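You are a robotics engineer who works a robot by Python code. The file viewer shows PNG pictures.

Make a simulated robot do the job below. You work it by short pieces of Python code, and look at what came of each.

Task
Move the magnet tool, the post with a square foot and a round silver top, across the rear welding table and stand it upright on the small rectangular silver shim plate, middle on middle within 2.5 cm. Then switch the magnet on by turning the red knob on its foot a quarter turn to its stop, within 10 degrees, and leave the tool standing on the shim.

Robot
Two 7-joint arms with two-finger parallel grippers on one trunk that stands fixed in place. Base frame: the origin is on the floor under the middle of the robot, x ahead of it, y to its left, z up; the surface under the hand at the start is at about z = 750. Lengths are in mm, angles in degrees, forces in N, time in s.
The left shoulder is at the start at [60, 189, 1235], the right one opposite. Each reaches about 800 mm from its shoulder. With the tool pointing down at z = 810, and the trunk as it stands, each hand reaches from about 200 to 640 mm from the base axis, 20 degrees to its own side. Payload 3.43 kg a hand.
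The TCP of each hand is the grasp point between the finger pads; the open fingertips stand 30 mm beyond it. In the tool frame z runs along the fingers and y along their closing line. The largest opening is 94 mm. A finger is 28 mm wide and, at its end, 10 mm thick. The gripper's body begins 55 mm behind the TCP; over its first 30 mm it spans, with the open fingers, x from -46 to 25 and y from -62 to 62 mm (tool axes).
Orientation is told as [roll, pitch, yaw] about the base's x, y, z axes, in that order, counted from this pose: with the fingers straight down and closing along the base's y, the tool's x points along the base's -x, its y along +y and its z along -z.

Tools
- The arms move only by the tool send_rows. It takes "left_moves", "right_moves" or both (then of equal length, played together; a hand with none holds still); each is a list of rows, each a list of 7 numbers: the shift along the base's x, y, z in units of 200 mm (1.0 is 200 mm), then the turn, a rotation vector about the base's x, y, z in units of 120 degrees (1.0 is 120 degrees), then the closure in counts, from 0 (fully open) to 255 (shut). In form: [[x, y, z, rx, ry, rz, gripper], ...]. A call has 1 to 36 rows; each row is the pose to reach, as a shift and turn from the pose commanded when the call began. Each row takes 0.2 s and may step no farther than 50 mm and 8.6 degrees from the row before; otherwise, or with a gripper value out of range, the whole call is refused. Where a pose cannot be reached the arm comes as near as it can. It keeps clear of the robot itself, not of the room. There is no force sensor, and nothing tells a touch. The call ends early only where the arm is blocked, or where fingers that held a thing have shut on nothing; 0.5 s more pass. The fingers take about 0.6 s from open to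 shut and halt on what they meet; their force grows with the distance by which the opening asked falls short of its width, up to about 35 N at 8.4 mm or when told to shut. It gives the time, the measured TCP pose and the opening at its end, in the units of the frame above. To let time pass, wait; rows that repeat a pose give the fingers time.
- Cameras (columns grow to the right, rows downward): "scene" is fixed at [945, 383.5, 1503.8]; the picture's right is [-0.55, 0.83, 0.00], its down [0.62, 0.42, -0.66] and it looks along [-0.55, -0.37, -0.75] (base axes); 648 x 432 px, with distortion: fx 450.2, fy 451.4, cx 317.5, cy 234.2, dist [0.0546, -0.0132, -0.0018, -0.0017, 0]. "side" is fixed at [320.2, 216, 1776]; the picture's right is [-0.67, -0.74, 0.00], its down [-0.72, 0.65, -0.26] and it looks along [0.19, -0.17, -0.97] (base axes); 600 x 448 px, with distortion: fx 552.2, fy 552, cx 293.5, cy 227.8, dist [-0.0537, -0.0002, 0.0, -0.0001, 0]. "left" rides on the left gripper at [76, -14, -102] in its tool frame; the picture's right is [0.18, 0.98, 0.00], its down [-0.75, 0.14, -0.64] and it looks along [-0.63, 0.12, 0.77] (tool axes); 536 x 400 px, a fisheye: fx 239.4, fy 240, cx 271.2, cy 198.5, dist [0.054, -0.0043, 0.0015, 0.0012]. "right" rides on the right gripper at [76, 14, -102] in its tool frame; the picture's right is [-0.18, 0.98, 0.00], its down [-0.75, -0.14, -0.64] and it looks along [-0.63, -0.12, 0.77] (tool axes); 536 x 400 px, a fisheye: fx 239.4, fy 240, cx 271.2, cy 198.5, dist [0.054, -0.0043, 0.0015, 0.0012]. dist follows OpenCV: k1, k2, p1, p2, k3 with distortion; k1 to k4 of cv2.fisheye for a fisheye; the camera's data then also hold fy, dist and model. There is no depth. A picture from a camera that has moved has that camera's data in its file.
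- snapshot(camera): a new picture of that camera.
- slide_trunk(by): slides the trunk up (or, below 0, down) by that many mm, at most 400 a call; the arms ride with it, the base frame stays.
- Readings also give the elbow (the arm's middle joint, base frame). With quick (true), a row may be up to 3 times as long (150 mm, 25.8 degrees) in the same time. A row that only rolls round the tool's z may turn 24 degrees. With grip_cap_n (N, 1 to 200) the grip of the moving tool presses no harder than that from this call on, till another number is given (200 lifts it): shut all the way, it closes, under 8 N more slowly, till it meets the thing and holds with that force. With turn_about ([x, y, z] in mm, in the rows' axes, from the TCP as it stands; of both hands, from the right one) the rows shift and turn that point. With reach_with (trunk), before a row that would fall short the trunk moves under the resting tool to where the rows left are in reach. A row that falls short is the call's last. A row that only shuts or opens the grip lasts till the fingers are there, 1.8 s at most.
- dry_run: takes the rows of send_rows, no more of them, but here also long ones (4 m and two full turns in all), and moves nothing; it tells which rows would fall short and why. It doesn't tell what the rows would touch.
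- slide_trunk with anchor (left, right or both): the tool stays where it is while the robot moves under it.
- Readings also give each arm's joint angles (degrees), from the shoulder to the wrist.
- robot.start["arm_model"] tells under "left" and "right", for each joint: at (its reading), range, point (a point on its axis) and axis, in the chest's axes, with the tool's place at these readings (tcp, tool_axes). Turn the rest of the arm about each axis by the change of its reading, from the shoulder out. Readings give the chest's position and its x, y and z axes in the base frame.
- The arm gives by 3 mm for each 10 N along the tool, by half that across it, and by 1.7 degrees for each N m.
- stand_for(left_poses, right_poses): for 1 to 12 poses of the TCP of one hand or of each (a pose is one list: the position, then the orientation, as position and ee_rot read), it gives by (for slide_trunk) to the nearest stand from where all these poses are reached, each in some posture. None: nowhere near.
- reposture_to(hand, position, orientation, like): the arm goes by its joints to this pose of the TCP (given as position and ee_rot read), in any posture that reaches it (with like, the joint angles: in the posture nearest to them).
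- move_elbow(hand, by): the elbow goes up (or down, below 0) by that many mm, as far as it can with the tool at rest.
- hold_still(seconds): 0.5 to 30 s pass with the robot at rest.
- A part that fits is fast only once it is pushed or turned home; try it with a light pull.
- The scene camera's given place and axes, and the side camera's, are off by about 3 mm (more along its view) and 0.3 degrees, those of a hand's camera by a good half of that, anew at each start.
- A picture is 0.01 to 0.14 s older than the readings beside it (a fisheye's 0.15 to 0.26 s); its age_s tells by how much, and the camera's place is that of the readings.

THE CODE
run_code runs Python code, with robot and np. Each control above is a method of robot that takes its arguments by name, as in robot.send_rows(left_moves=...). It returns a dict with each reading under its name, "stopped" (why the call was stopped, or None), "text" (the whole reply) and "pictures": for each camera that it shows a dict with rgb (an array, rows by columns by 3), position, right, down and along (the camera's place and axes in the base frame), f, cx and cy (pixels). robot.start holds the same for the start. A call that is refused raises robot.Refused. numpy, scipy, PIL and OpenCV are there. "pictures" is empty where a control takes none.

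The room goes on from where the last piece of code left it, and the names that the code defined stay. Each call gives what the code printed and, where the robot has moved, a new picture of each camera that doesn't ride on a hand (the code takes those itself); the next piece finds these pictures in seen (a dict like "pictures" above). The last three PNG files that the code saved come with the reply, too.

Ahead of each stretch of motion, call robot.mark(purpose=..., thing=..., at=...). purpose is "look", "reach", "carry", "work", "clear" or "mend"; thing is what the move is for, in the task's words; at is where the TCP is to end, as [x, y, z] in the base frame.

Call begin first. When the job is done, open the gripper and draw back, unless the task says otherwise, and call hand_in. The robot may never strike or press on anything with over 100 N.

Request:
begin()

```text
The code runs in /workdir/runs/start0.
clock: 0.0
left_position: [423.7, 210.5, 1040.3]
left_ee_rot: [0.0, 0.1, 0.0]
left_grip_width: 94.1
left_joint angles: [3.3, 22.4, 23.9, 104.3, 0.0, 29.4, -3.3]
left_elbow: [257.2, 198.1, 1468.9]
right_position: [463.9, -138.8, 1036.8]
right_ee_rot: [-0.1, 0.1, 0.0]
right_grip_width: 94.1
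right_joint angles: [-7.1, 22.4, 35.4, 84.9, 0.0, 37.3, 7.1]
right_elbow: [272.6, -160.3, 1437.5]
trunk travel left (down, up): [-807.0, 183.0]
chest position: [2.9, -0.3, 1234.5]
chest axes: [[1.0, 0.0004, -0.0018], [-0.0004, 1.0, -0.0002], [0.0018, 0.0002, 1.0]]
at 0 s; pictures: scene, side
```

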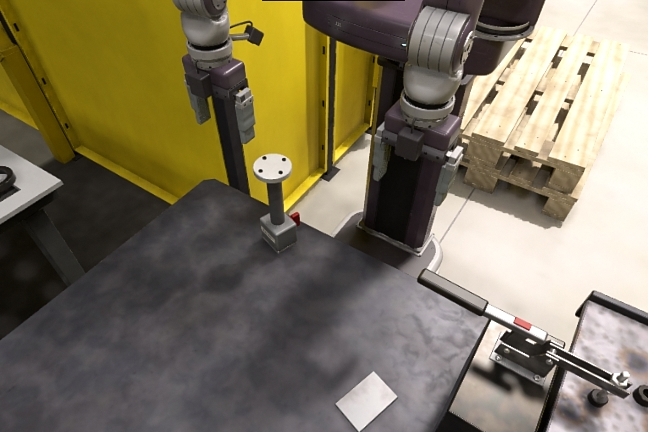

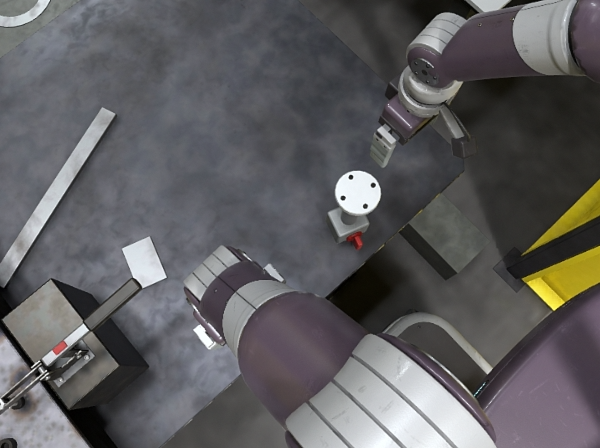

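```python
import cv2, json
from PIL import Image
print(robot.start.keys())
print(robot.start['text'])
print(robot.start['arm_model'])
P=robot.start['pictures']
for k,v in P.items():
    print(k,{a:(b if a!='rgb' else b.shape) for a,b in v.items()})
def crop(p,x0,y0,x1,y1,s,name):
    im=Image.fromarray(p['rgb'][y0:y1,x0:x1]).resize(((x1-x0)*s,(y1-y0)*s),Image.BICUBIC); im.save(name)
crop(P['scene'],230,140,330,270,8,'a.png')
crop(P['side'],310,160,400,265,9,'b.png')
L=robot.snapshot(camera='left');R=robot.snapshot(camera='right')
print(L['text'])
Image.fromarray(np.hstack([L['pictures']['left']['rgb'],R['pictures']['right']['rgb']])).resize((1608,600),Image.BICUBIC).save('c.png')
```

```text
dict_keys(['stopped', 'text', 'clock', 'left_position', 'left_ee_rot', 'left_grip_width', 'left_joint angles', 'left_elbow', 'right_position', 'right_ee_rot', 'right_grip_width', 'right_joint angles', 'right_elbow', 'trunk travel left (down, up)', 'chest position', 'chest axes', 'pictures', 'arm_model'])
clock: 0.0
left_position: [423.7, 210.5, 1040.3]
left_ee_rot: [0.0, 0.1, 0.0]
left_grip_width: 94.1
left_joint angles: [3.3, 22.4, 23.9, 104.3, 0.0, 29.4, -3.3]
left_elbow: [257.2, 198.1, 1468.9]
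right_position: [463.9, -138.8, 1036.8]
right_ee_rot: [-0.1, 0.1, 0.0]
right_grip_width: 94.1
right_joint angles: [-7.1, 22.4, 35.4, 84.9, 0.0, 37.3, 7.1]
right_elbow: [272.6, -160.3, 1437.5]
trunk travel left (down, up): [-807.0, 183.0]
chest position: [2.9, -0.3, 1234.5]
chest axes: [[1.0, 0.0004, -0.0018], [-0.0004, 1.0, -0.0002], [0.0018, 0.0002, 1.0]]
{'left': {'at': [3.29, 22.35, 23.88, 104.34, 0.0, 29.38, -3.27], 'range': [[-129.0, 129.0], [-18.0, 155.0], [-26.0, 95.0], [2.0, 147.0], [-164.0, 164.0], [-115.0, 55.0], [-172.0, 172.0]], 'point': [[58.0, 188.6, -99.5], [57.8, 188.6, 0.5], [117.8, 192.0, 147.5], [256.1, 199.9, 232.5], [328.8, 204.1, 174.3], [419.3, 209.3, 14.2], [419.4, 209.4, -55.8]], 'axis': [[-0.0018, -0.0002, 1.0], [-0.0573, 0.9984, 0.0001], [-0.0573, 0.9984, 0.0001], [-0.0573, 0.9984, 0.0001], [-0.492, -0.0283, 0.8701], [-0.0574, 0.9984, 0.0001], [-0.0025, -0.0002, 1.0]], 'slides': [False, False, False, False, False, False, False], 'tcp': [419.8, 209.4, -190.8], 'tool_axes': [[-1.0, -0.0004, -0.0025], [-0.0004, 1.0, 0.0002], [0.0025, 0.0002, -1.0]]}, 'right': {'at': [-7.14, 22.39, 35.41, 84.86, -0.01, 37.29, 7.12], 'range': [[-129.0, 129.0], [-18.0, 155.0], [-26.0, 95.0], [2.0, 147.0], [-164.0, 164.0], [-115.0, 55.0], [-172.0, 172.0]], 'point': [[58.0, -189.1, -99.5], [57.8, -189.1, 0.5], [117.5, -181.6, 147.4], [269.0, -162.6, 202.9], [348.6, -152.7, 155.3], [459.5, -138.8, 9.2], [459.7, -138.8, -60.7]], 'axis': [[0.0018, 0.0002, -1.0], [-0.1242, 0.9923, 0.0], [-0.1242, 0.9923, 0.0], [-0.1242, 0.9923, 0.0], [0.6033, 0.0755, -0.7939], [-0.1244, 0.9922, -0.0001], [0.0027, 0.0002, -1.0]], 'slides': [False, False, False, False, False, False, False], 'tcp': [460.1, -138.7, -195.7], 'tool_axes': [[-1.0, -0.0004, -0.0027], [-0.0004, 1.0, 0.0002], [0.0027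, 0.0002, -1.0]]}}
scene {'position': array([ 945. ,  383.5, 1503.8]), 'right': array([-0.5546,  0.8321,  0.    ]), 'down': array([ 0.6244,  0.4162, -0.661 ]), 'along': array([-0.55  , -0.3666, -0.7504]), 'f': 450.2, 'cx': 317.5, 'cy': 234.2, 'fy': 451.4, 'dist': array([ 0.0546, -0.0132, -0.0018, -0.0017,  0.    ]), 'model': 'radial', 'age_s': 0.024, 'rgb': (432, 648, 3)}
right {'position': array([ 384.9, -123.6, 1138.4]), 'right': array([ 0.1831,  0.9831, -0.001 ]), 'down': array([ 0.7547, -0.1398,  0.641 ]), 'along': array([ 0.63  , -0.1181, -0.7675]), 'f': 239.4, 'cx': 271.2, 'cy': 198.5, 'fy': 240.0, 'dist': array([ 0.054 , -0.0043,  0.0015,  0.0012]), 'model': 'fisheye', 'age_s': 0.188, 'rgb': (400, 536, 3)}
left {'position': array([ 346.3,  195.8, 1144.6]), 'right': array([-1.84e-01,  9.83e-01,  3.00e-04]), 'down': array([0.7548, 0.141 , 0.6407]), 'along': array([ 0.6296,  0.1181, -0.7679]), 'f': 239.4, 'cx': 271.2, 'cy': 198.5, 'fy': 240.0, 'dist': array([ 0.054 , -0.0043,  0.0015,  0.0012]), 'model': 'fisheye', 'age_s': 0.195, 'rgb': (400, 536, 3)}
side {'position': array([ 320.2,  216. , 1776. ]), 'right': array([-0.6705, -0.7419,  0.    ]), 'down': array([-0.7173,  0.6482, -0.2558]), 'along': array([ 0.1898, -0.1715, -0.9667]), 'f': 552.2, 'cx': 293.5, 'cy': 227.8, 'fy': 552.0, 'dist': array([-0.0537, -0.0002,  0.    , -0.0001,  0.    ]), 'model': 'radial', 'age_s': 0.047, 'rgb': (448, 600, 3)}
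taken
at 0 s; pictures: a.png, b.png, c.png
```

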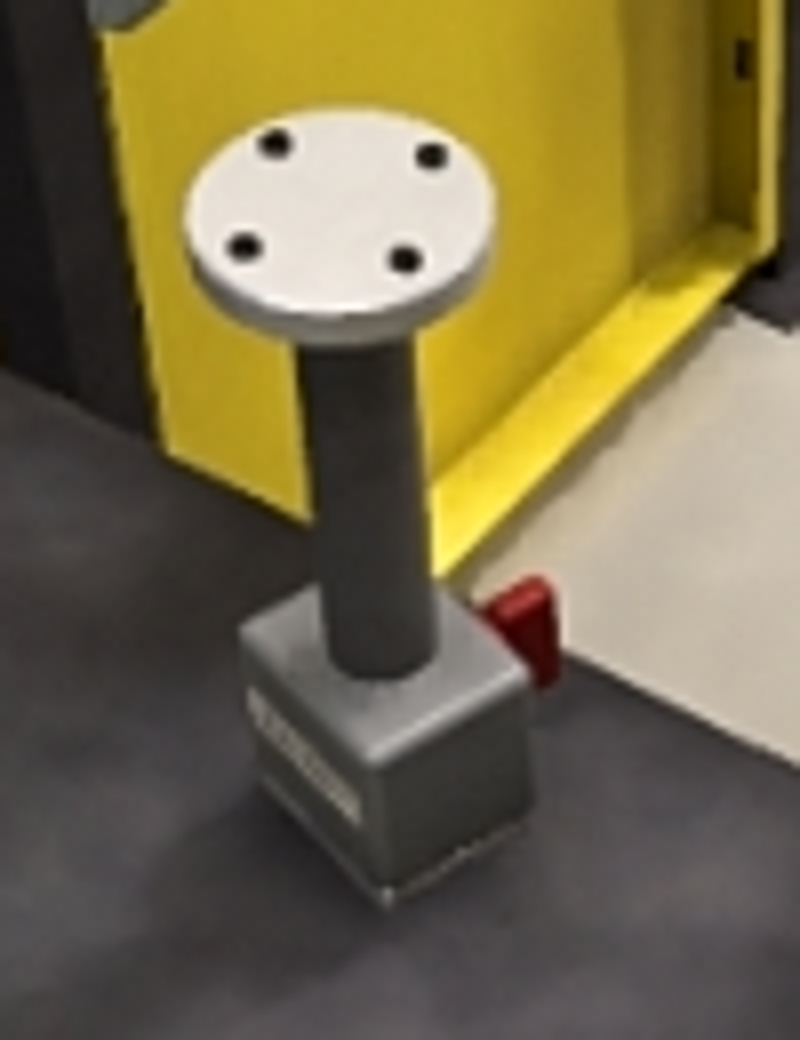

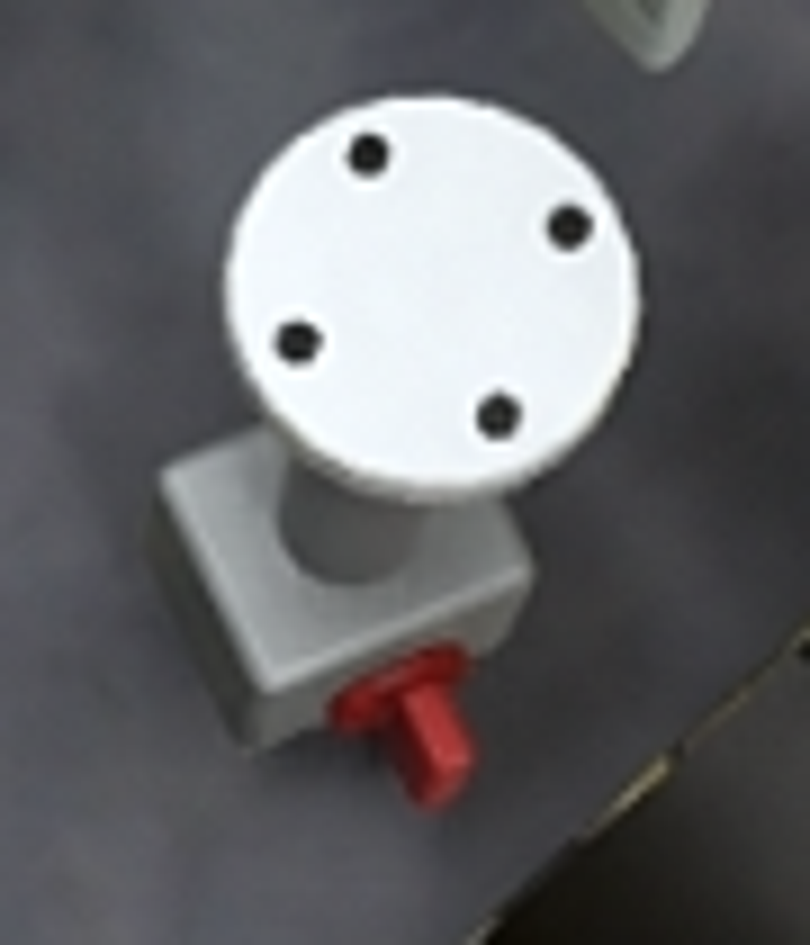

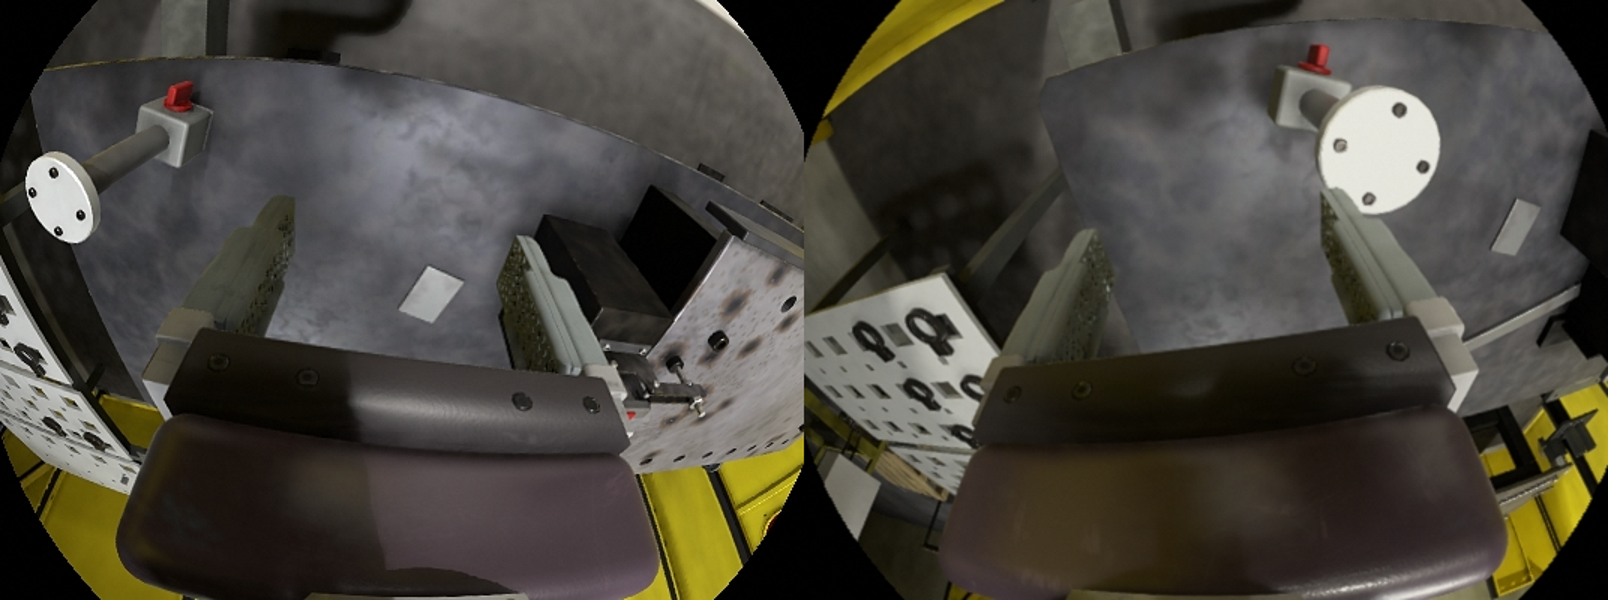

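```python
from scipy.spatial.transform import Rotation as Rot
from scipy.optimize import least_squares
P=dict(robot.start['pictures']); P['left']=L['pictures']['left']; P['right']=R['pictures']['right']
def Kof(c): return np.array([[c['f'],0,c['cx']],[0,c['fy'],c['cy']],[0,0,1.]])
def Rof(c):
    M=np.array([c['right'],c['down'],c['along']],float); u,s,vt=np.linalg.svd(M); return u@vt
def ray(c,uv):
    p=np.array([[uv]],float)
    if c['model']=='fisheye': n=cv2.fisheye.undistortPoints(p,Kof(c),np.array(c['dist'],float))[0,0]
    else: n=cv2.undistortPoints(p,Kof(c),np.array(c['dist'],float))[0,0]
    d=Rof(c).T@np.array([n[0],n[1],1]); return np.array(c['position'],float),d/np.linalg.norm(d)
def proj(c,X):
    X=np.atleast_2d(np.array(X,float)); Y=(X-c['position'])@Rof(c).T
    if c['model']=='fisheye':
        r=np.hypot(Y[:,0],Y[:,1]); th=np.arctan2(r,Y[:,2]); k=c['dist']
        td=th*(1+k[0]*th**2+k[1]*th**4+k[2]*th**6+k[3]*th**8)
        return np.c_[c['f']*td*Y[:,0]/r+c['cx'],c['fy']*td*Y[:,1]/r+c['cy']]
    return cv2.projectPoints(Y,np.zeros(3),np.zeros(3),Kof(c),np.array(c['dist'],float))[0][:,0]
def onz(c,uv,z):
    o,d=ray(c,uv); return o+d*(z-o[2])/d[2]
def tri(obs):
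    A=np.zeros((3,3));b=np.zeros(3)
    for c,uv in obs:
        o,d=ray(c,uv); M=np.eye(3)-np.outer(d,d); A+=M;b+=M@o
    X=np.linalg.solve(A,b)
    return X,[np.round(proj(c,X)[0]-uv,1) for c,uv in obs]
def crop(p,x0,y0,x1,y1,s,name=None,pts=None):
    im=cv2.resize(np.ascontiguousarray(p['rgb'][y0:y1,x0:x1]),None,fx=s,fy=s,interpolation=cv2.INTER_CUBIC)
    if pts is not None:
        for u,v in proj(p,pts): cv2.circle(im,(int(round((u-x0+.5)*s-.5)),int(round((v-y0+.5)*s-.5))),2,(0,255,0),-1)
    if name: Image.fromarray(im).save(name)
    return im
def un(x0,y0,s): return lambda u,v:(x0+(u+.5)/s-.5,y0+(v+.5)/s-.5)
a=un(230,140,8); b=un(310,160,9)
np.set_printoptions(precision=1,suppress=True)
sc=[a(275,143),a(431,156),a(404,259),a(243,246)]
sd=[b(368,153),b(568,227),b(497,415),b(297,341)]
print('top',tri([(P['scene'],np.mean(sc,0)),(P['side'],np.mean(sd,0))]))
for k in range(4):
    print(k,[tri([(P['scene'],sc[i]),(P['side'],sd[(i+k)%4])]) for i in range(4)])
crop(P['left'],10,40,160,175,7,'a.png')
crop(P['right'],300,20,440,155,7,'b.png')
im=np.hstack([crop(P['scene'],325,352,405,432,8),crop(P['side'],105,222,185,302,8)]); Image.fromarray(im).save('c.png')
```

```text
top (array([456.6, -41.4, 966.6]), [array([0.5, 0.2]), array([ 0.3, -0.6])])
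0 [(array([475.8, -40.5, 996.2]), [array([0.9, 0.4]), array([ 0.4, -1. ])]), (array([440.3, -46. , 975.3]), [array([-8. , -3.6]), array([-4.6,  9.5])]), (array([436.2, -41.8, 935. ]), [array([-0.1, -0. ]), array([-0. ,  0.1])]), (array([474.1, -34.7, 961.5]), [array([9.7, 3.3]), array([  4.1, -11. ])])]
1 [(array([448.5, -66. , 966.7]), [array([0.6, 0.2]), array([ 0.3, -0.7])]), (array([432.2, -33.1, 966.9]), [array([0.5, 0.2]), array([ 0.3, -0.6])]), (array([464.7, -16.8, 966.9]), [array([0.5, 0.2]), array([ 0.2, -0.5])]), (array([481.3, -49.5, 966.9]), [array([0.5, 0.2]), array([ 0.2, -0.6])])]
2 [(array([441.2, -51.3, 961.3]), [array([9.5, 3.2]), array([  4.2, -11.1])]), (array([459.9,  -9.4, 996. ]), [array([1. , 0.4]), array([ 0.5, -1.2])]), (array([472.6, -29.8, 975.4]), [array([-8.4, -3.7]), array([-4.6,  9.6])]), (array([453.3, -76.5, 934.3]), [array([0.2, 0.1]), array([ 0.1, -0.2])])]
3 [(array([468.8, -26.2, 991.2]), [array([10. ,  3.4]), array([  4.3, -11.5])]), (array([ 467.6,  -22.2, 1003.8]), [array([-7.7, -3.4]), array([-4.2,  9. ])]), (array([444.6, -55. , 944.2]), [array([-8.7, -3.9]), array([-5. , 10.1])]), (array([445.7, -61.2, 928.7]), [array([9.2, 3.1]), array([  4. , -10.7])])]
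at 0 s; pictures: a.png, b.png, c.png
```

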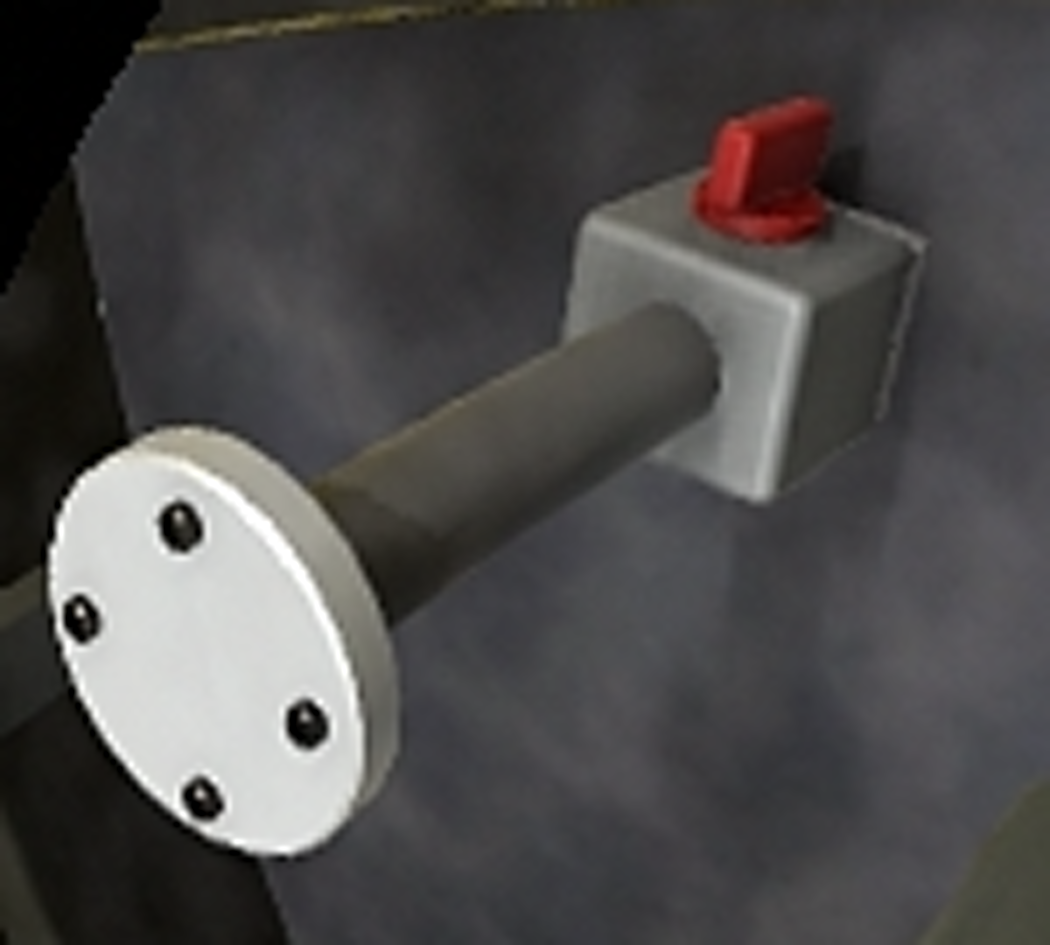

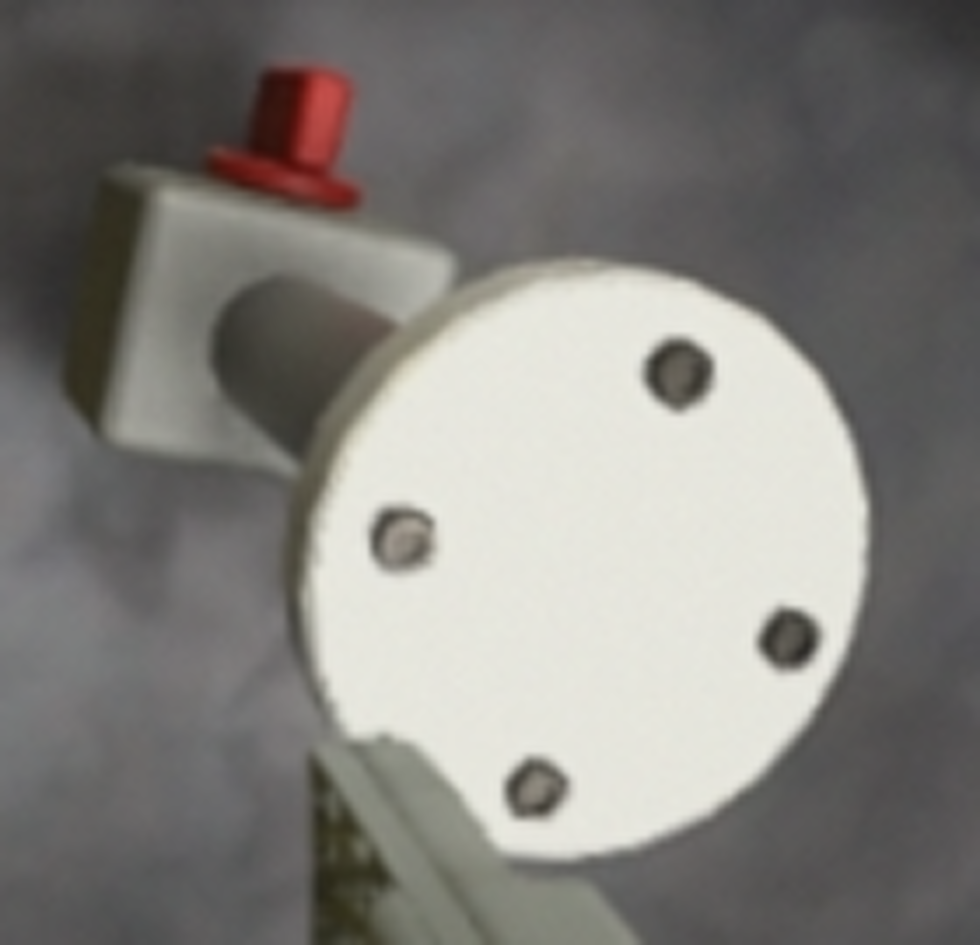

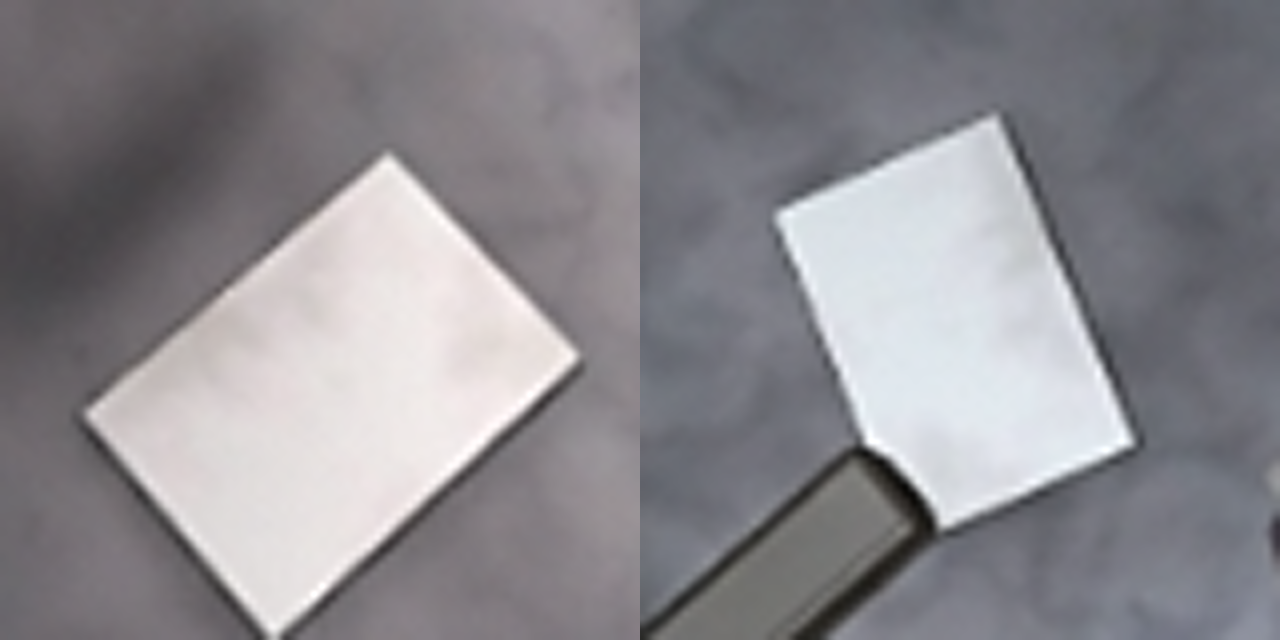

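```python
l=un(10,40,7); r=un(300,20,7)
s1=un(325,352,8); s2=lambda u,v:un(105,222,8)(u-640,v)
S=P['scene'];D=P['side'];Lc=P['left'];Rc=P['right']
holes=np.array([[448.5,-66,966.8],[432.2,-33.1,966.8],[464.7,-16.8,966.8],[481.3,-49.5,966.8]])
print(proj(Lc,holes),[l(81,618),l(181,526),l(307,725),l(203,797)])
print(proj(Rc,holes),[r(402,540),r(679,373),r(789,638),r(536,788)])
lh=[l(81,618),l(181,526),l(307,725),l(203,797)];rh=[r(402,540),r(679,373),r(789,638),r(536,788)]
for i in range(4):
    print(tri([(S,sc[i]),(D,sd[(i+1)%4]),(Lc,lh[i]),(Rc,rh[i])]), tri([(Lc,lh[i]),(Rc,rh[i])]))
shs=[s1(389,152),s1(581,356),s1(272,642),s1(82,413)]
shd=[s2(1136,442),s2(915,545),s2(775,214),s2(996,113)]
for i in range(4): print('shim',tri([(S,shs[i]),(D,shd[i])]))
# foot top corners
print('foot near-left',tri([(S,a(531,672)),(D,b(262,697)),(Lc,l(806,297)),(Rc,r(455,255))]))
print('foot far-left',tri([(S,a(374,765)),(D,b(160,475)),(Lc,l(768,502))]))
print('foot far-right',tri([(S,a(238,632)),(Rc,r(105,441))]))
print('foot near-right',tri([(D,b(533,572)),(Lc,l(587,215)),(Rc,r(155,185))]))
print('bottom far-left',tri([(S,a(386,905)),(Lc,l(885,418))]))
print('bottom near-left',tri([(S,a(535,820)),(Lc,l(928,241)),(D,b(248,752))]))
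print('knob top outer',tri([(S,a(540,580)),(Lc,l(738,122)),(D,b(455,765)),(Rc,r(330,72))]))
print('knob top inner',tri([(S,a(495,610)),(Lc,l(722,205)),(D,b(420,692)),(Rc,r(310,165))]))
crop(S,400,250,648,432,4,'a.png');crop(D,0,250,200,448,4,'b.png');crop(Lc,250,130,500,300,4,'c.png')
```

```text
[[ 18.5 130.9]
 [ 32.8 117.8]
 [ 51.1 146.4]
 [ 36.2 157.2]] [(21.142857142857142, 127.85714285714286), (35.42857142857143, 114.71428571428571), (53.42857142857143, 143.14285714285714), (38.57142857142857, 153.42857142857144)]
[[362.2 105.1]
 [402.5  81.5]
 [417.2 119.4]
 [380.5 141. ]] [(357.0, 96.71428571428571), (396.57142857142856, 72.85714285714286), (412.2857142857143, 110.71428571428571), (376.1428571428571, 132.14285714285714)]
(array([446.4, -67.8, 962. ]), [array([0.7, 1.3]), array([1.6, 0.5]), array([-1.2, -0.7]), array([1. , 4.1])]) (array([445.8, -67.5, 960.3]), [array([-0.2, -1.9]), array([0.6, 2.6])])
(array([429.9, -34.9, 962.2]), [array([0.6, 1.2]), array([1.7, 0.6]), array([-1.3, -0.9]), array([1.2, 4.4])]) (array([429.2, -34.6, 960.6]), [array([-0.3, -2.2]), array([0.6, 2.9])])
(array([462.5, -18.4, 962.1]), [array([0.6, 1.3]), array([1.7, 0.8]), array([-1.1, -0.9]), array([0.9, 4.2])]) (array([461.8, -17.9, 960.5]), [array([-0.1, -2.1]), array([0.6, 2.7])])
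(array([479.1, -51.2, 961.7]), [array([0.8, 1.4]), array([1.7, 0.9]), array([-1.1, -0.3]), array([0.4, 4. ])]) (array([478.2, -50.5, 960.1]), [array([-0. , -1.6]), array([0.5, 2.2])])
shim (array([608. , 274.9, 760.6]), [array([-0., -0.]), array([-0.,  0.])])
shim (array([624.1, 329. , 759. ]), [array([-0.3, -0.1]), array([-0.1,  0.2])])
shim (array([708.8, 304.5, 759.1]), [array([0.1, 0. ]), array([ 0. , -0.1])])
shim (array([692.3, 249.8, 760.6]), [array([0.2, 0.1]), array([ 0.1, -0.1])])
foot near-left (array([439.3,  -6.6, 811.3]), [array([0.4, 0.9]), array([2.2, 0.3]), array([-0.2, -0.4]), array([1.4, 2.3])])
foot far-left (array([488.4, -20.5, 813.6]), [array([0.4, 0.5]), array([0.7, 0.2]), array([-0.4,  0.8])])
foot far-right (array([467. , -80.9, 809.8]), [array([ 0.8, -0. ]), array([-0.8,  0.9])])
foot near-right (array([421.9, -63.8, 808.8]), [array([1.5, 0.9]), array([ 0.2, -0.5]), array([0.8, 2.8])])
bottom far-left (array([487.1, -22.1, 754.4]), [array([0.6, 0.6]), array([-1. ,  0.1])])
bottom near-left (array([441.5,  -6.3, 755.5]), [array([0.4, 0.4]), array([-0.7,  0.7]), array([0.4, 0.5])])
knob top outer (array([403.9, -27.3, 803.5]), [array([1.1, 0.8]), array([-0.8,  0.1]), array([2.2, 0.4]), array([0.8, 2.6])])
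knob top inner (array([420.6, -32. , 803.8]), [array([0.4, 0.8]), array([-0.6, -0.8]), array([1.6, 0.1]), array([1.3, 2.1])])
at 0 s; pictures: a.png, b.png, c.png
```

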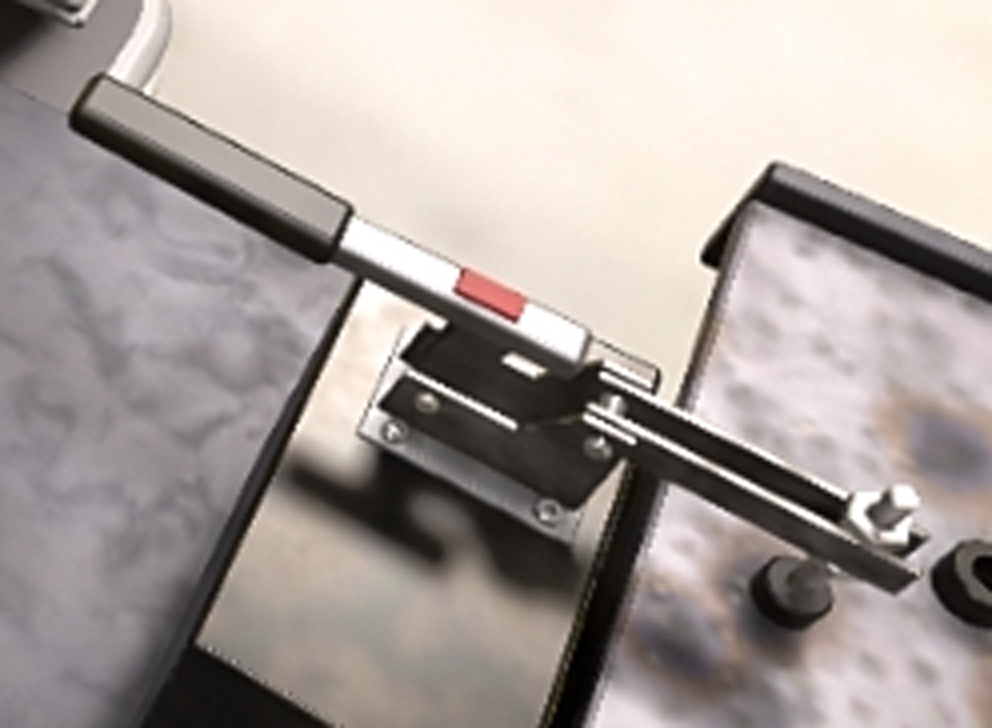

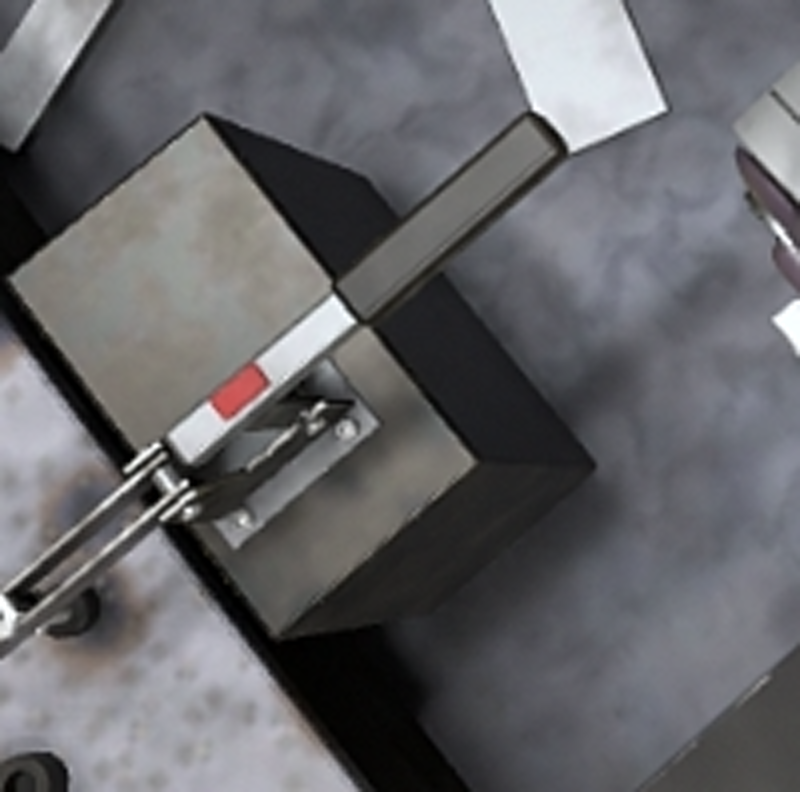

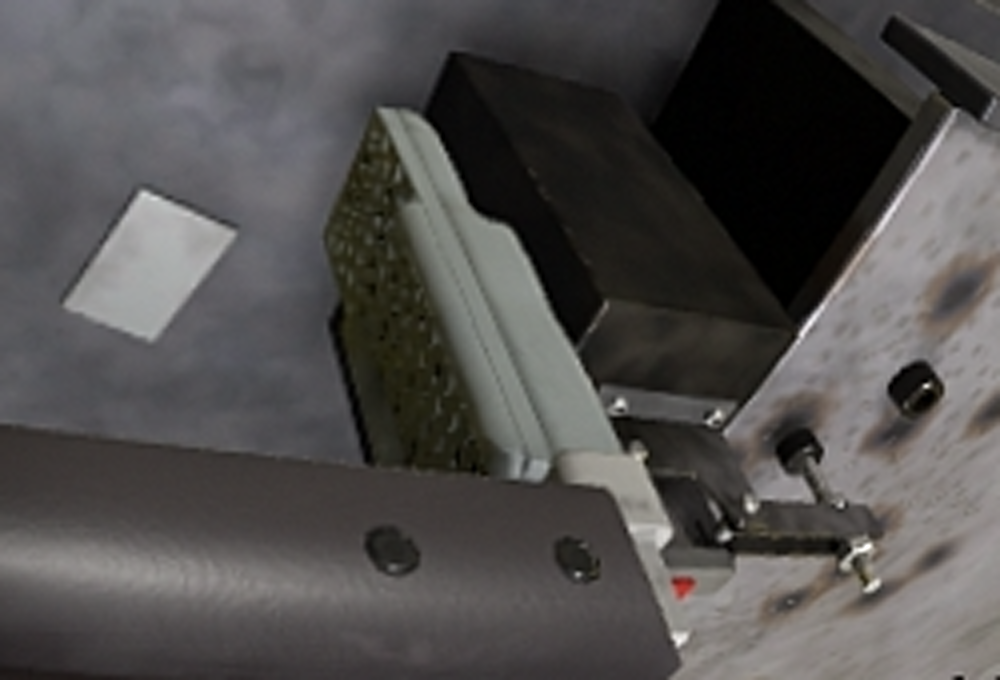

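```python
a2=un(400,250,4); b2=un(0,250,4); l2=un(250,130,4)
print('handle tip',tri([(S,a2(92,92)),(D,b2(545,130))]))
print('handle tip corners',tri([(S,a2(104,75)),(D,b2(556,143))]),tri([(S,a2(79,106)),(D,b2(530,115))]))
print('handle root',tri([(S,a2(345,222)),(D,b2(347,303))]))
print('red',tri([(S,a2(491,293)),(D,b2(240,391))]))
print('block far corner top',tri([(S,a2(195,645)),(D,b2(205,115))]))
print('block near corner top',tri([(S,a2(368,268)),(D,b2(478,462)),(Lc,l2(607,300))]),tri([(D,b2(478,462)),(Lc,l2(607,300))]))
print('block near bottom',tri([(D,b2(597,465)),(Lc,l2(452,52))]))
print('block near2 top',tri([(S,a2(660,370)),(D,b2(280,637)),(Lc,l2(795,330))]))
shl=[l2(142,188),l2(238,231),l2(151,343),l2(62,305)]
for i in range(4): print('shim',tri([(S,shs[i]),(D,shd[i]),(Lc,shl[i])]), onz(Lc,shl[i],753))
crop(Rc,440,120,510,185,10,'a.png'); crop(S,0,0,648,432,2,'b.png'); crop(D,0,0,600,448,2,'c.png')
```

```text
handle tip (array([ 560.7,  298.4, 1008.5]), [array([-0.6, -0.2]), array([-0.4,  0.5])])
handle tip corners (array([ 553.7,  298.6, 1010.7]), [array([-1. , -0.3]), array([-0.6,  0.8])]) (array([ 568.6,  298.2, 1008.9]), [array([0., 0.]), array([ 0., -0.])])
handle root (array([ 560.5,  387.7, 1005.2]), [array([-0.3, -0.1]), array([-0.2,  0.2])])
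red (array([ 561. ,  433.9, 1006. ]), [array([-0.4, -0.1]), array([-0.2,  0.2])])
block far corner top (array([679.3, 402.7, 931.3]), [array([-0.5, -0.2]), array([-0.3,  0.3])])
block near corner top (array([507.2, 404.5, 920.2]), [array([ 1.7, -0.5]), array([-0.4, -1. ]), array([-1. , -0.9])]) (array([505.3, 403.8, 923.9]), [array([-0. , -0.4]), array([ 0.3, -0.2])])
block near bottom (array([506. , 403.7, 744.3]), [array([0. , 0.1]), array([-0.1,  0.1])])
block near2 top (array([502. , 497.3, 928.1]), [array([-2.1,  1.1]), array([0.7, 0.3]), array([1.9, 0.7])])
shim (array([607. , 274. , 755.7]), [array([-0.5,  0.5]), array([1.3, 0.5]), array([0.6, 0.9])]) [606.9 272.8 753. ]
shim (array([623.5, 328.4, 755.2]), [array([-0.7,  0.3]), array([0.9, 0.5]), array([0.5, 0.6])]) [623.7 327.6 753. ]
shim (array([708.7, 303.3, 755.2]), [array([-0.7,  0.4]), array([1.2, 0. ]), array([1. , 0.5])]) [709.6 301.3 753. ]
shim (array([691.6, 248.5, 754.5]), [array([-0.4,  0.7]), array([1.6, 0.5]), array([0.7, 1. ])]) [690.5 246.8 753. ]
at 0 s; pictures: a.png, b.png, c.png
```

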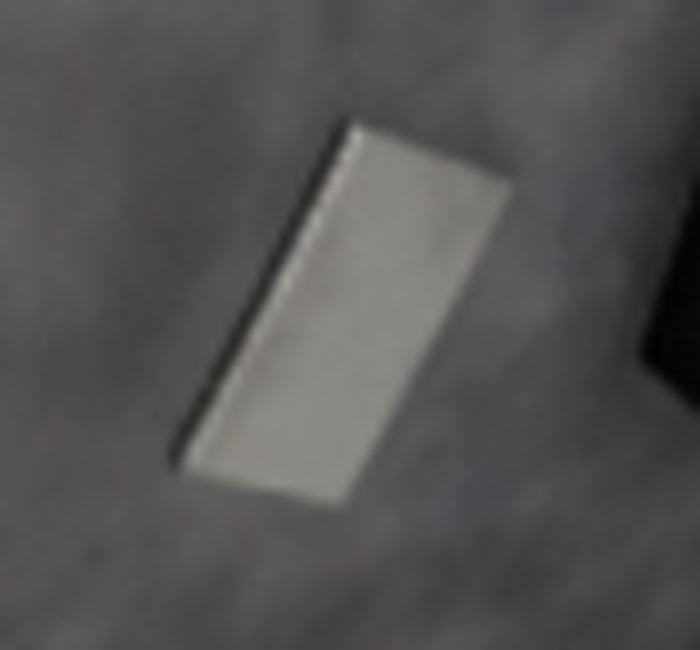

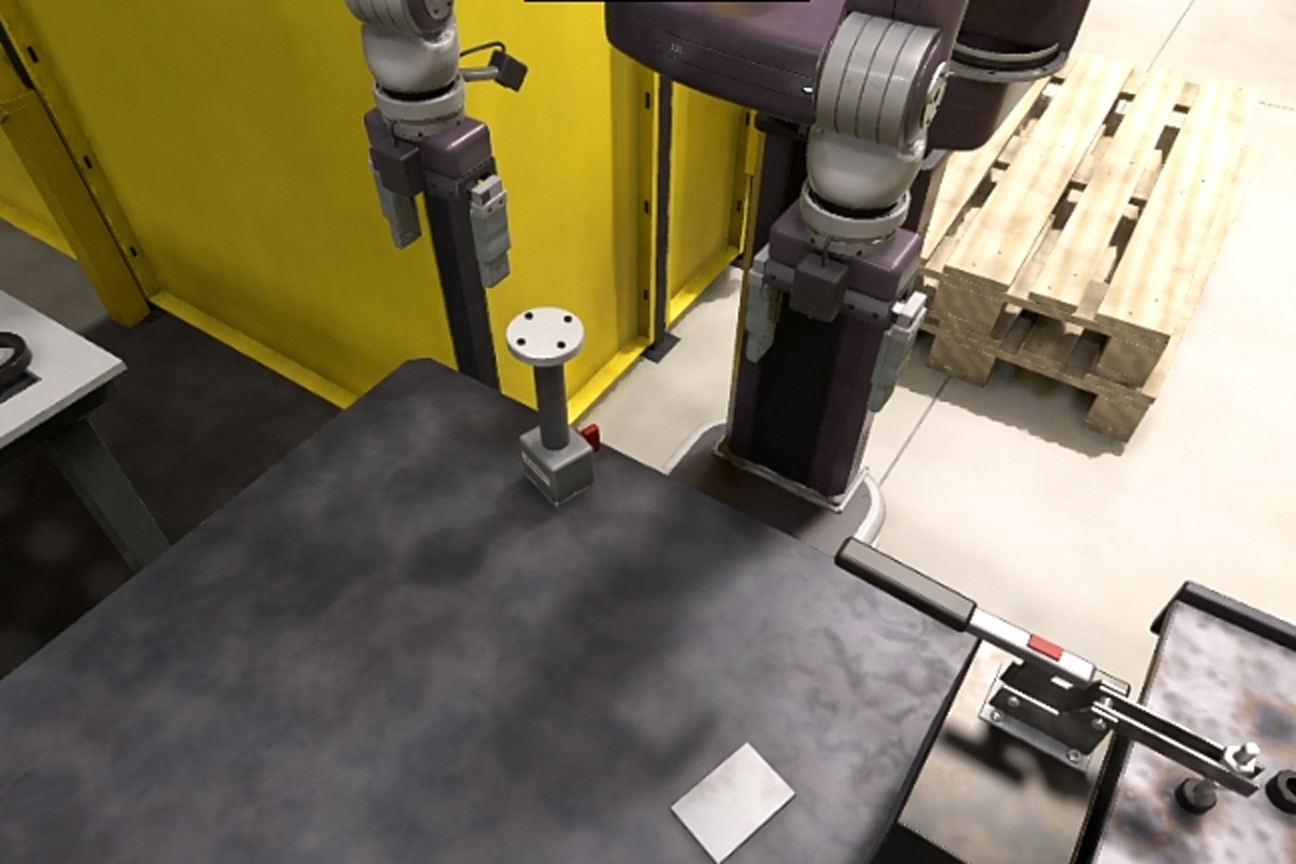

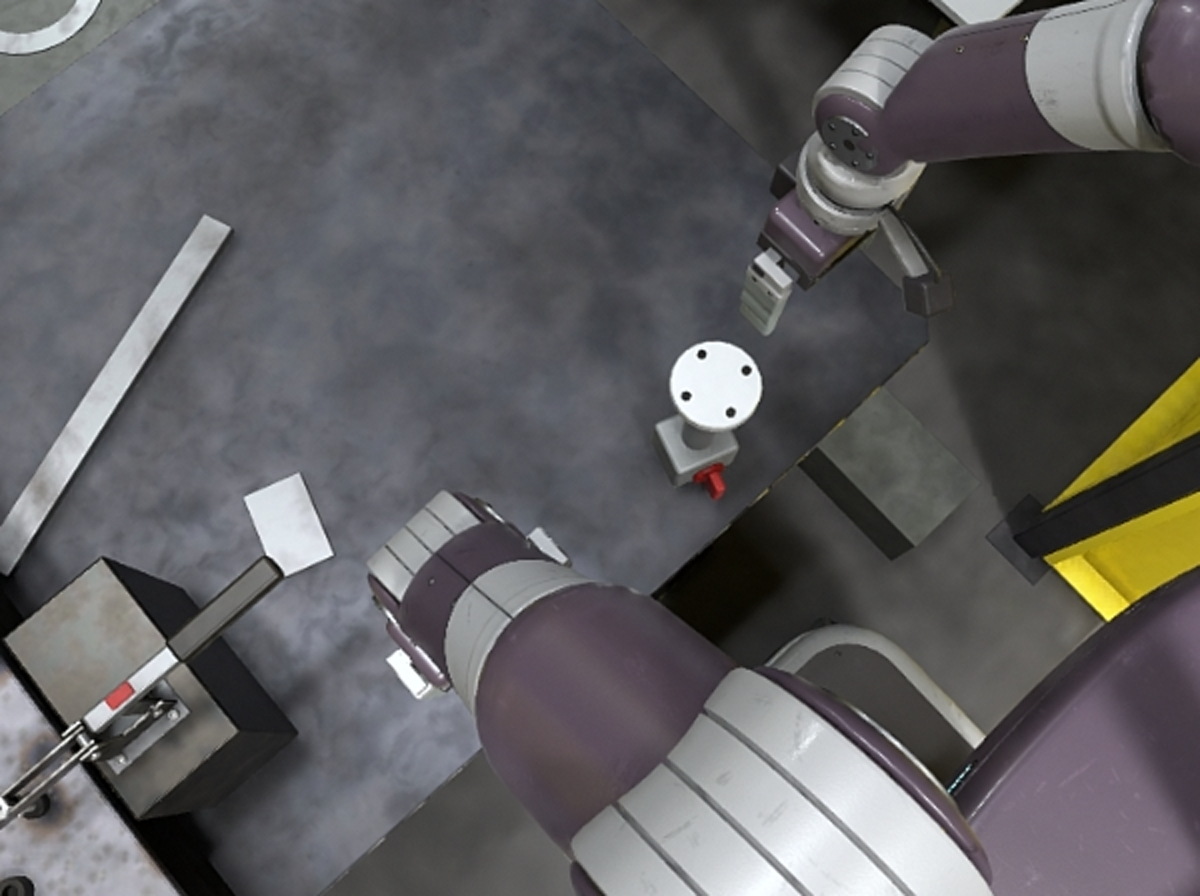

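```python
R0=np.diag([-1.,1,-1])
def Rtool(e): return Rot.from_euler('xyz',e,degrees=True).as_matrix()@R0
def eul(Rm): return Rot.from_matrix(Rm@R0.T).as_euler('xyz',degrees=True)
st=robot.start
pr=np.array(st['right_position']);Rr=Rtool(st['right_ee_rot']); pl=np.array(st['left_position']);Rl=Rtool(st['left_ee_rot'])
def box(x,y,z,n=8):
    pts=[]
    for t in np.linspace(0,1,n):
        for i in (0,1):
            for j in (0,1):
                pts+= [[x[0]+t*(x[1]-x[0]),y[i],z[j]],[x[i],y[0]+t*(y[1]-y[0]),z[j]],[x[i],y[j],z[0]+t*(z[1]-z[0])]]
    return np.array(pts)
M=np.vstack([box((-25,25),(-42,42),(-55,-115)),box((-14,14),(47,57),(30,30),2),box((-14,14),(-47,-57),(30,30),2)])
crop(S,160,0,280,155,6,'a.png',np.vstack([M,[[76,14,-102]]])@Rr.T+pr)
crop(S,355,0,485,215,5,'b.png',M@Rl.T+pl)
crop(D,360,0,490,175,6,'c.png',np.vstack([M,[[76,14,-102]]])@Rr.T+pr)
print((Lc['position']-pl)@Rl,(Rc['position']-pr)@Rr)
```

```text
[  77.6  -14.7 -104.2] [  79.2   15.  -101.5]
at 0 s; pictures: a.png, b.png, c.png
```

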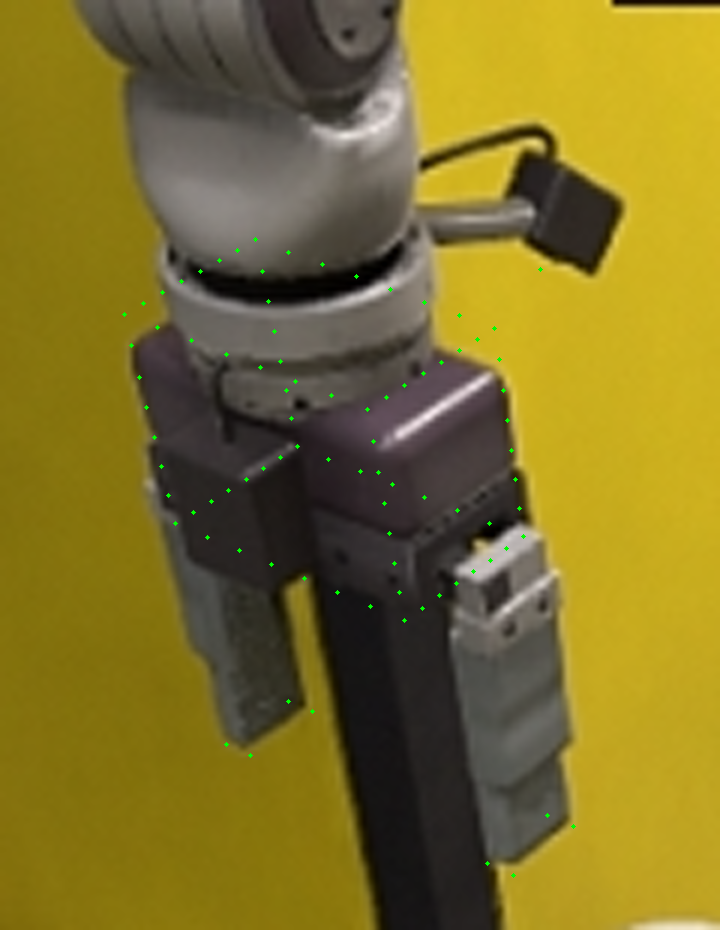

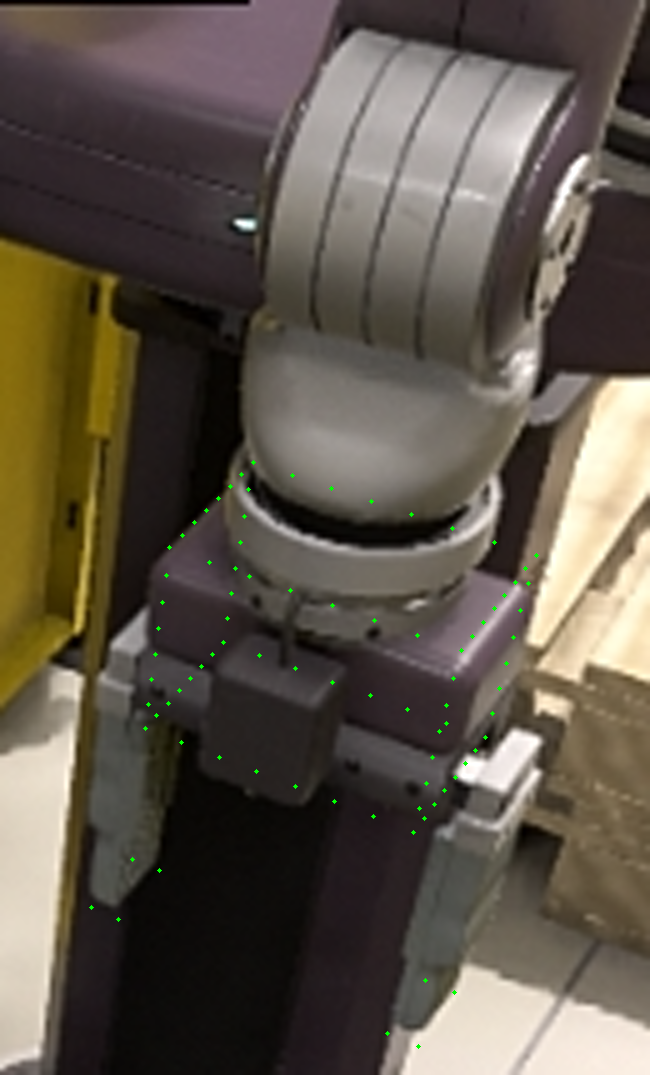

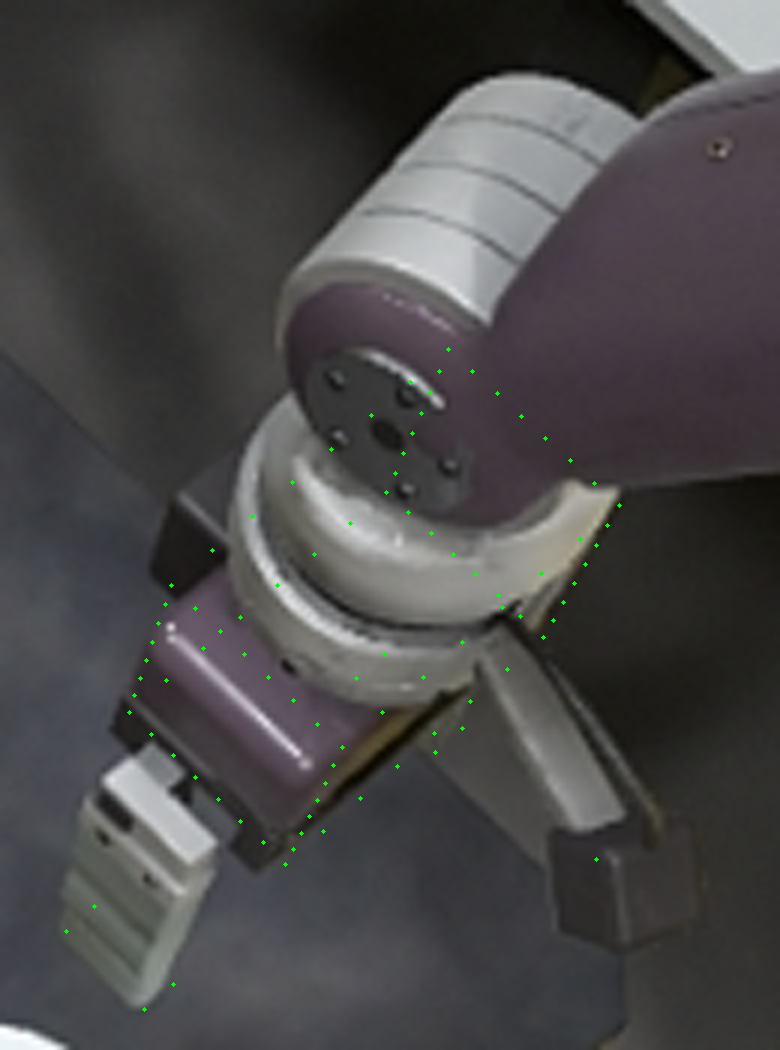

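```python
r3=un(440,120,10)
shr=[r3(355,121),r3(515,180),r3(341,506),r3(180,470)]
def adj(c,d):
    c=dict(c); Rm=Rof(c)@Rot.from_rotvec(np.radians(d[3:])).as_matrix().T
    c['position']=c['position']+d[:3]; c['right'],c['down'],c['along']=Rm; return c
def Rz(a): return Rot.from_euler('z',a,degrees=True).as_matrix()
def holes_m(x,y,z,yaw,r_): return np.array([[0,-r_,0],[-r_,0,0],[0,r_,0],[r_,0,0]])@Rz(yaw).T+[x,y,z]
def shim_m(x,y,z,yaw,a_,b_): return np.array([[-a_,-b_,0],[-a_,b_,0],[a_,b_,0],[a_,-b_,0]])@Rz(yaw).T+[x,y,z]
cams=[S,D,Lc,Rc]; sig=[(3,.3),(3,.3),(1.7,.2),(1.7,.2)]
HO=[sc,[sd[(i+1)%4] for i in range(4)],lh,rh]; SO=[shs,shd,shl,shr]
def res(p):
    out=[]
    for i,c in enumerate(cams):
        d=p[11+6*i:17+6*i]; c2=adj(c,d)
        out+=[((proj(c2,holes_m(*p[:5]))-HO[i])/.25).ravel(),((proj(c2,shim_m(*p[5:11]))-SO[i])/.4).ravel(),d[:3]/sig[i][0],d[3:]/sig[i][1]]
    return np.concatenate(out)
o=least_squares(res,np.r_[455,-43,962,-18,26,657,288,755,-16,44,28,np.zeros(24)])
print(o.x[:5],o.x[5:11],o.cost); print(np.round(o.x[11:].reshape(4,6),2)); print(np.sqrt(np.diag(np.linalg.inv(o.jac.T@o.jac)))[:11])
ba=o.x.copy(); C=[adj(c,ba[11+6*i:17+6*i]) for i,c in enumerate(cams)]
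Sa,Da,La,Ra=C
def loc(X): return (X-[ba[0],ba[1],0])@Rz(ba[3])
for n,ob in [('near-left',[(Sa,a(531,672)),(Da,b(262,697)),(La,l(806,297)),(Ra,r(455,255))]),('far-left',[(Sa,a(374,765)),(Da,b(160,475)),(La,l(768,502))]),('far-right',[(Sa,a(238,632)),(Ra,r(105,441))]),('near-right',[(Da,b(533,572)),(La,l(587,215)),(Ra,r(155,185))]),('bot fl',[(Sa,a(386,905)),(La,l(885,418))]),('bot nl',[(Sa,a(535,820)),(La,l(928,241)),(Da,b(248,752))]),('k top out',[(Sa,a(540,580)),(La,l(738,122)),(Da,b(455,765)),(Ra,r(330,72))]),('k top in',[(Sa,a(495,610)),(La,l(722,205)),(Da,b(420,692)),(Ra,r(310,165))]),('k bot out',[(La,l(820,98)),(Da,b(430,808)),(Sa,a(555,675))])]:
    X,e=tri(ob); print(n,loc(X),e)
def Rh(az,tilt,roll=0):
    az,t=np.radians([az,tilt]); z=np.array([np.cos(t)*np.cos(az),np.cos(t)*np.sin(az),-np.sin(t)]); y=np.array([-np.sin(az),np.cos(az),0])
    return np.c_[np.cross(y,z),y,z]@Rz(roll)
cmd={'p':pl.copy(),'R':Rl.copy()}
def mkrows(poses,c=None):
    c=c or cmd
    return [list(map(float,np.r_[(np.array(p)-c['p'])/200,np.degrees(Rot.from_matrix(Rm@c['R'].T).as_rotvec())/120,g])) for p,Rm,g in poses]
test=[([385,-20,885],Rh(-18.4,25),0),([455,-43,865],Rh(-18.4,25),0),([455,-43,890],Rh(-18.4,25),0),([657,288,890],Rh(20,25),0),([657,288,868],Rh(20,25),0),([570,256,860],Rh(20,30),0),([598,267,803],Rh(20,35),0),([598,267,795],Rh(20,14,90),0),([598,267,795],Rh(20,30,0),0),([598,267,795],Rh(20,14,-90),0)]
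print(robot.dry_run(left_moves=mkrows(test))['text'])
```

```text
[454.6 -43.6 960.  -18.2  26. ] [657.9 289.1 749.9 -16.7  44.5  28.8] 11.566239931811362
[[-0.3 -0.2 -2.4 -0.  -0.2 -0.2]
 [-0.3 -0.4  0.5 -0.   0.2 -0. ]
 [-2.2  0.6  0.4  0.   0.   0.1]
 [ 2.4 -0.4  0.2 -0.  -0.1 -0.1]]
[1.2 1.3 1.6 0.2 0.1 1.7 1.6 2.5 0.3 0.3 0.2]
near-left [-25.8  29.9 807.7] [array([0.1, 0.1]), array([ 0.6, -0.4]), array([0.4, 0.3]), array([ 0.3, -0.3])]
far-left [ 24.6  30.4 807.7] [array([-0. , -0.1]), array([-0. , -0.1]), array([ 0.2, -0.1])]
far-right [ 25.8 -30.  807.3] [array([ 0.1, -0. ]), array([-0.1,  0.2])]
near-right [-25.  -30.4 807.5] [array([0.2, 0.1]), array([0.1, 0.2]), array([0. , 0.1])]
bot fl [ 24.4  29.5 748.8] [array([0.2, 0.2]), array([-0.4,  0. ])]
bot nl [-24.7  28.7 747.9] [array([-0.1,  0. ]), array([-0.2, -0. ]), array([-0.2,  0.2])]
k top out [-53.3  -1.1 799.4] [array([0.8, 0.1]), array([0. , 0.9]), array([ 0.6, -0.2]), array([-0.5,  0.1])]
k top in [-35.7  -0.4 799.9] [array([0., 0.]), array([ 0.2, -0.1]), array([-0. , -0.5]), array([ 0.1, -0.5])]
k bot out [-53.8   0.1 763.3] [array([0.8, 0.5]), array([ 0.6, -0.1]), array([-0. , -0.3])]
every row is in reach
at 0 s; pictures: scene, side
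```

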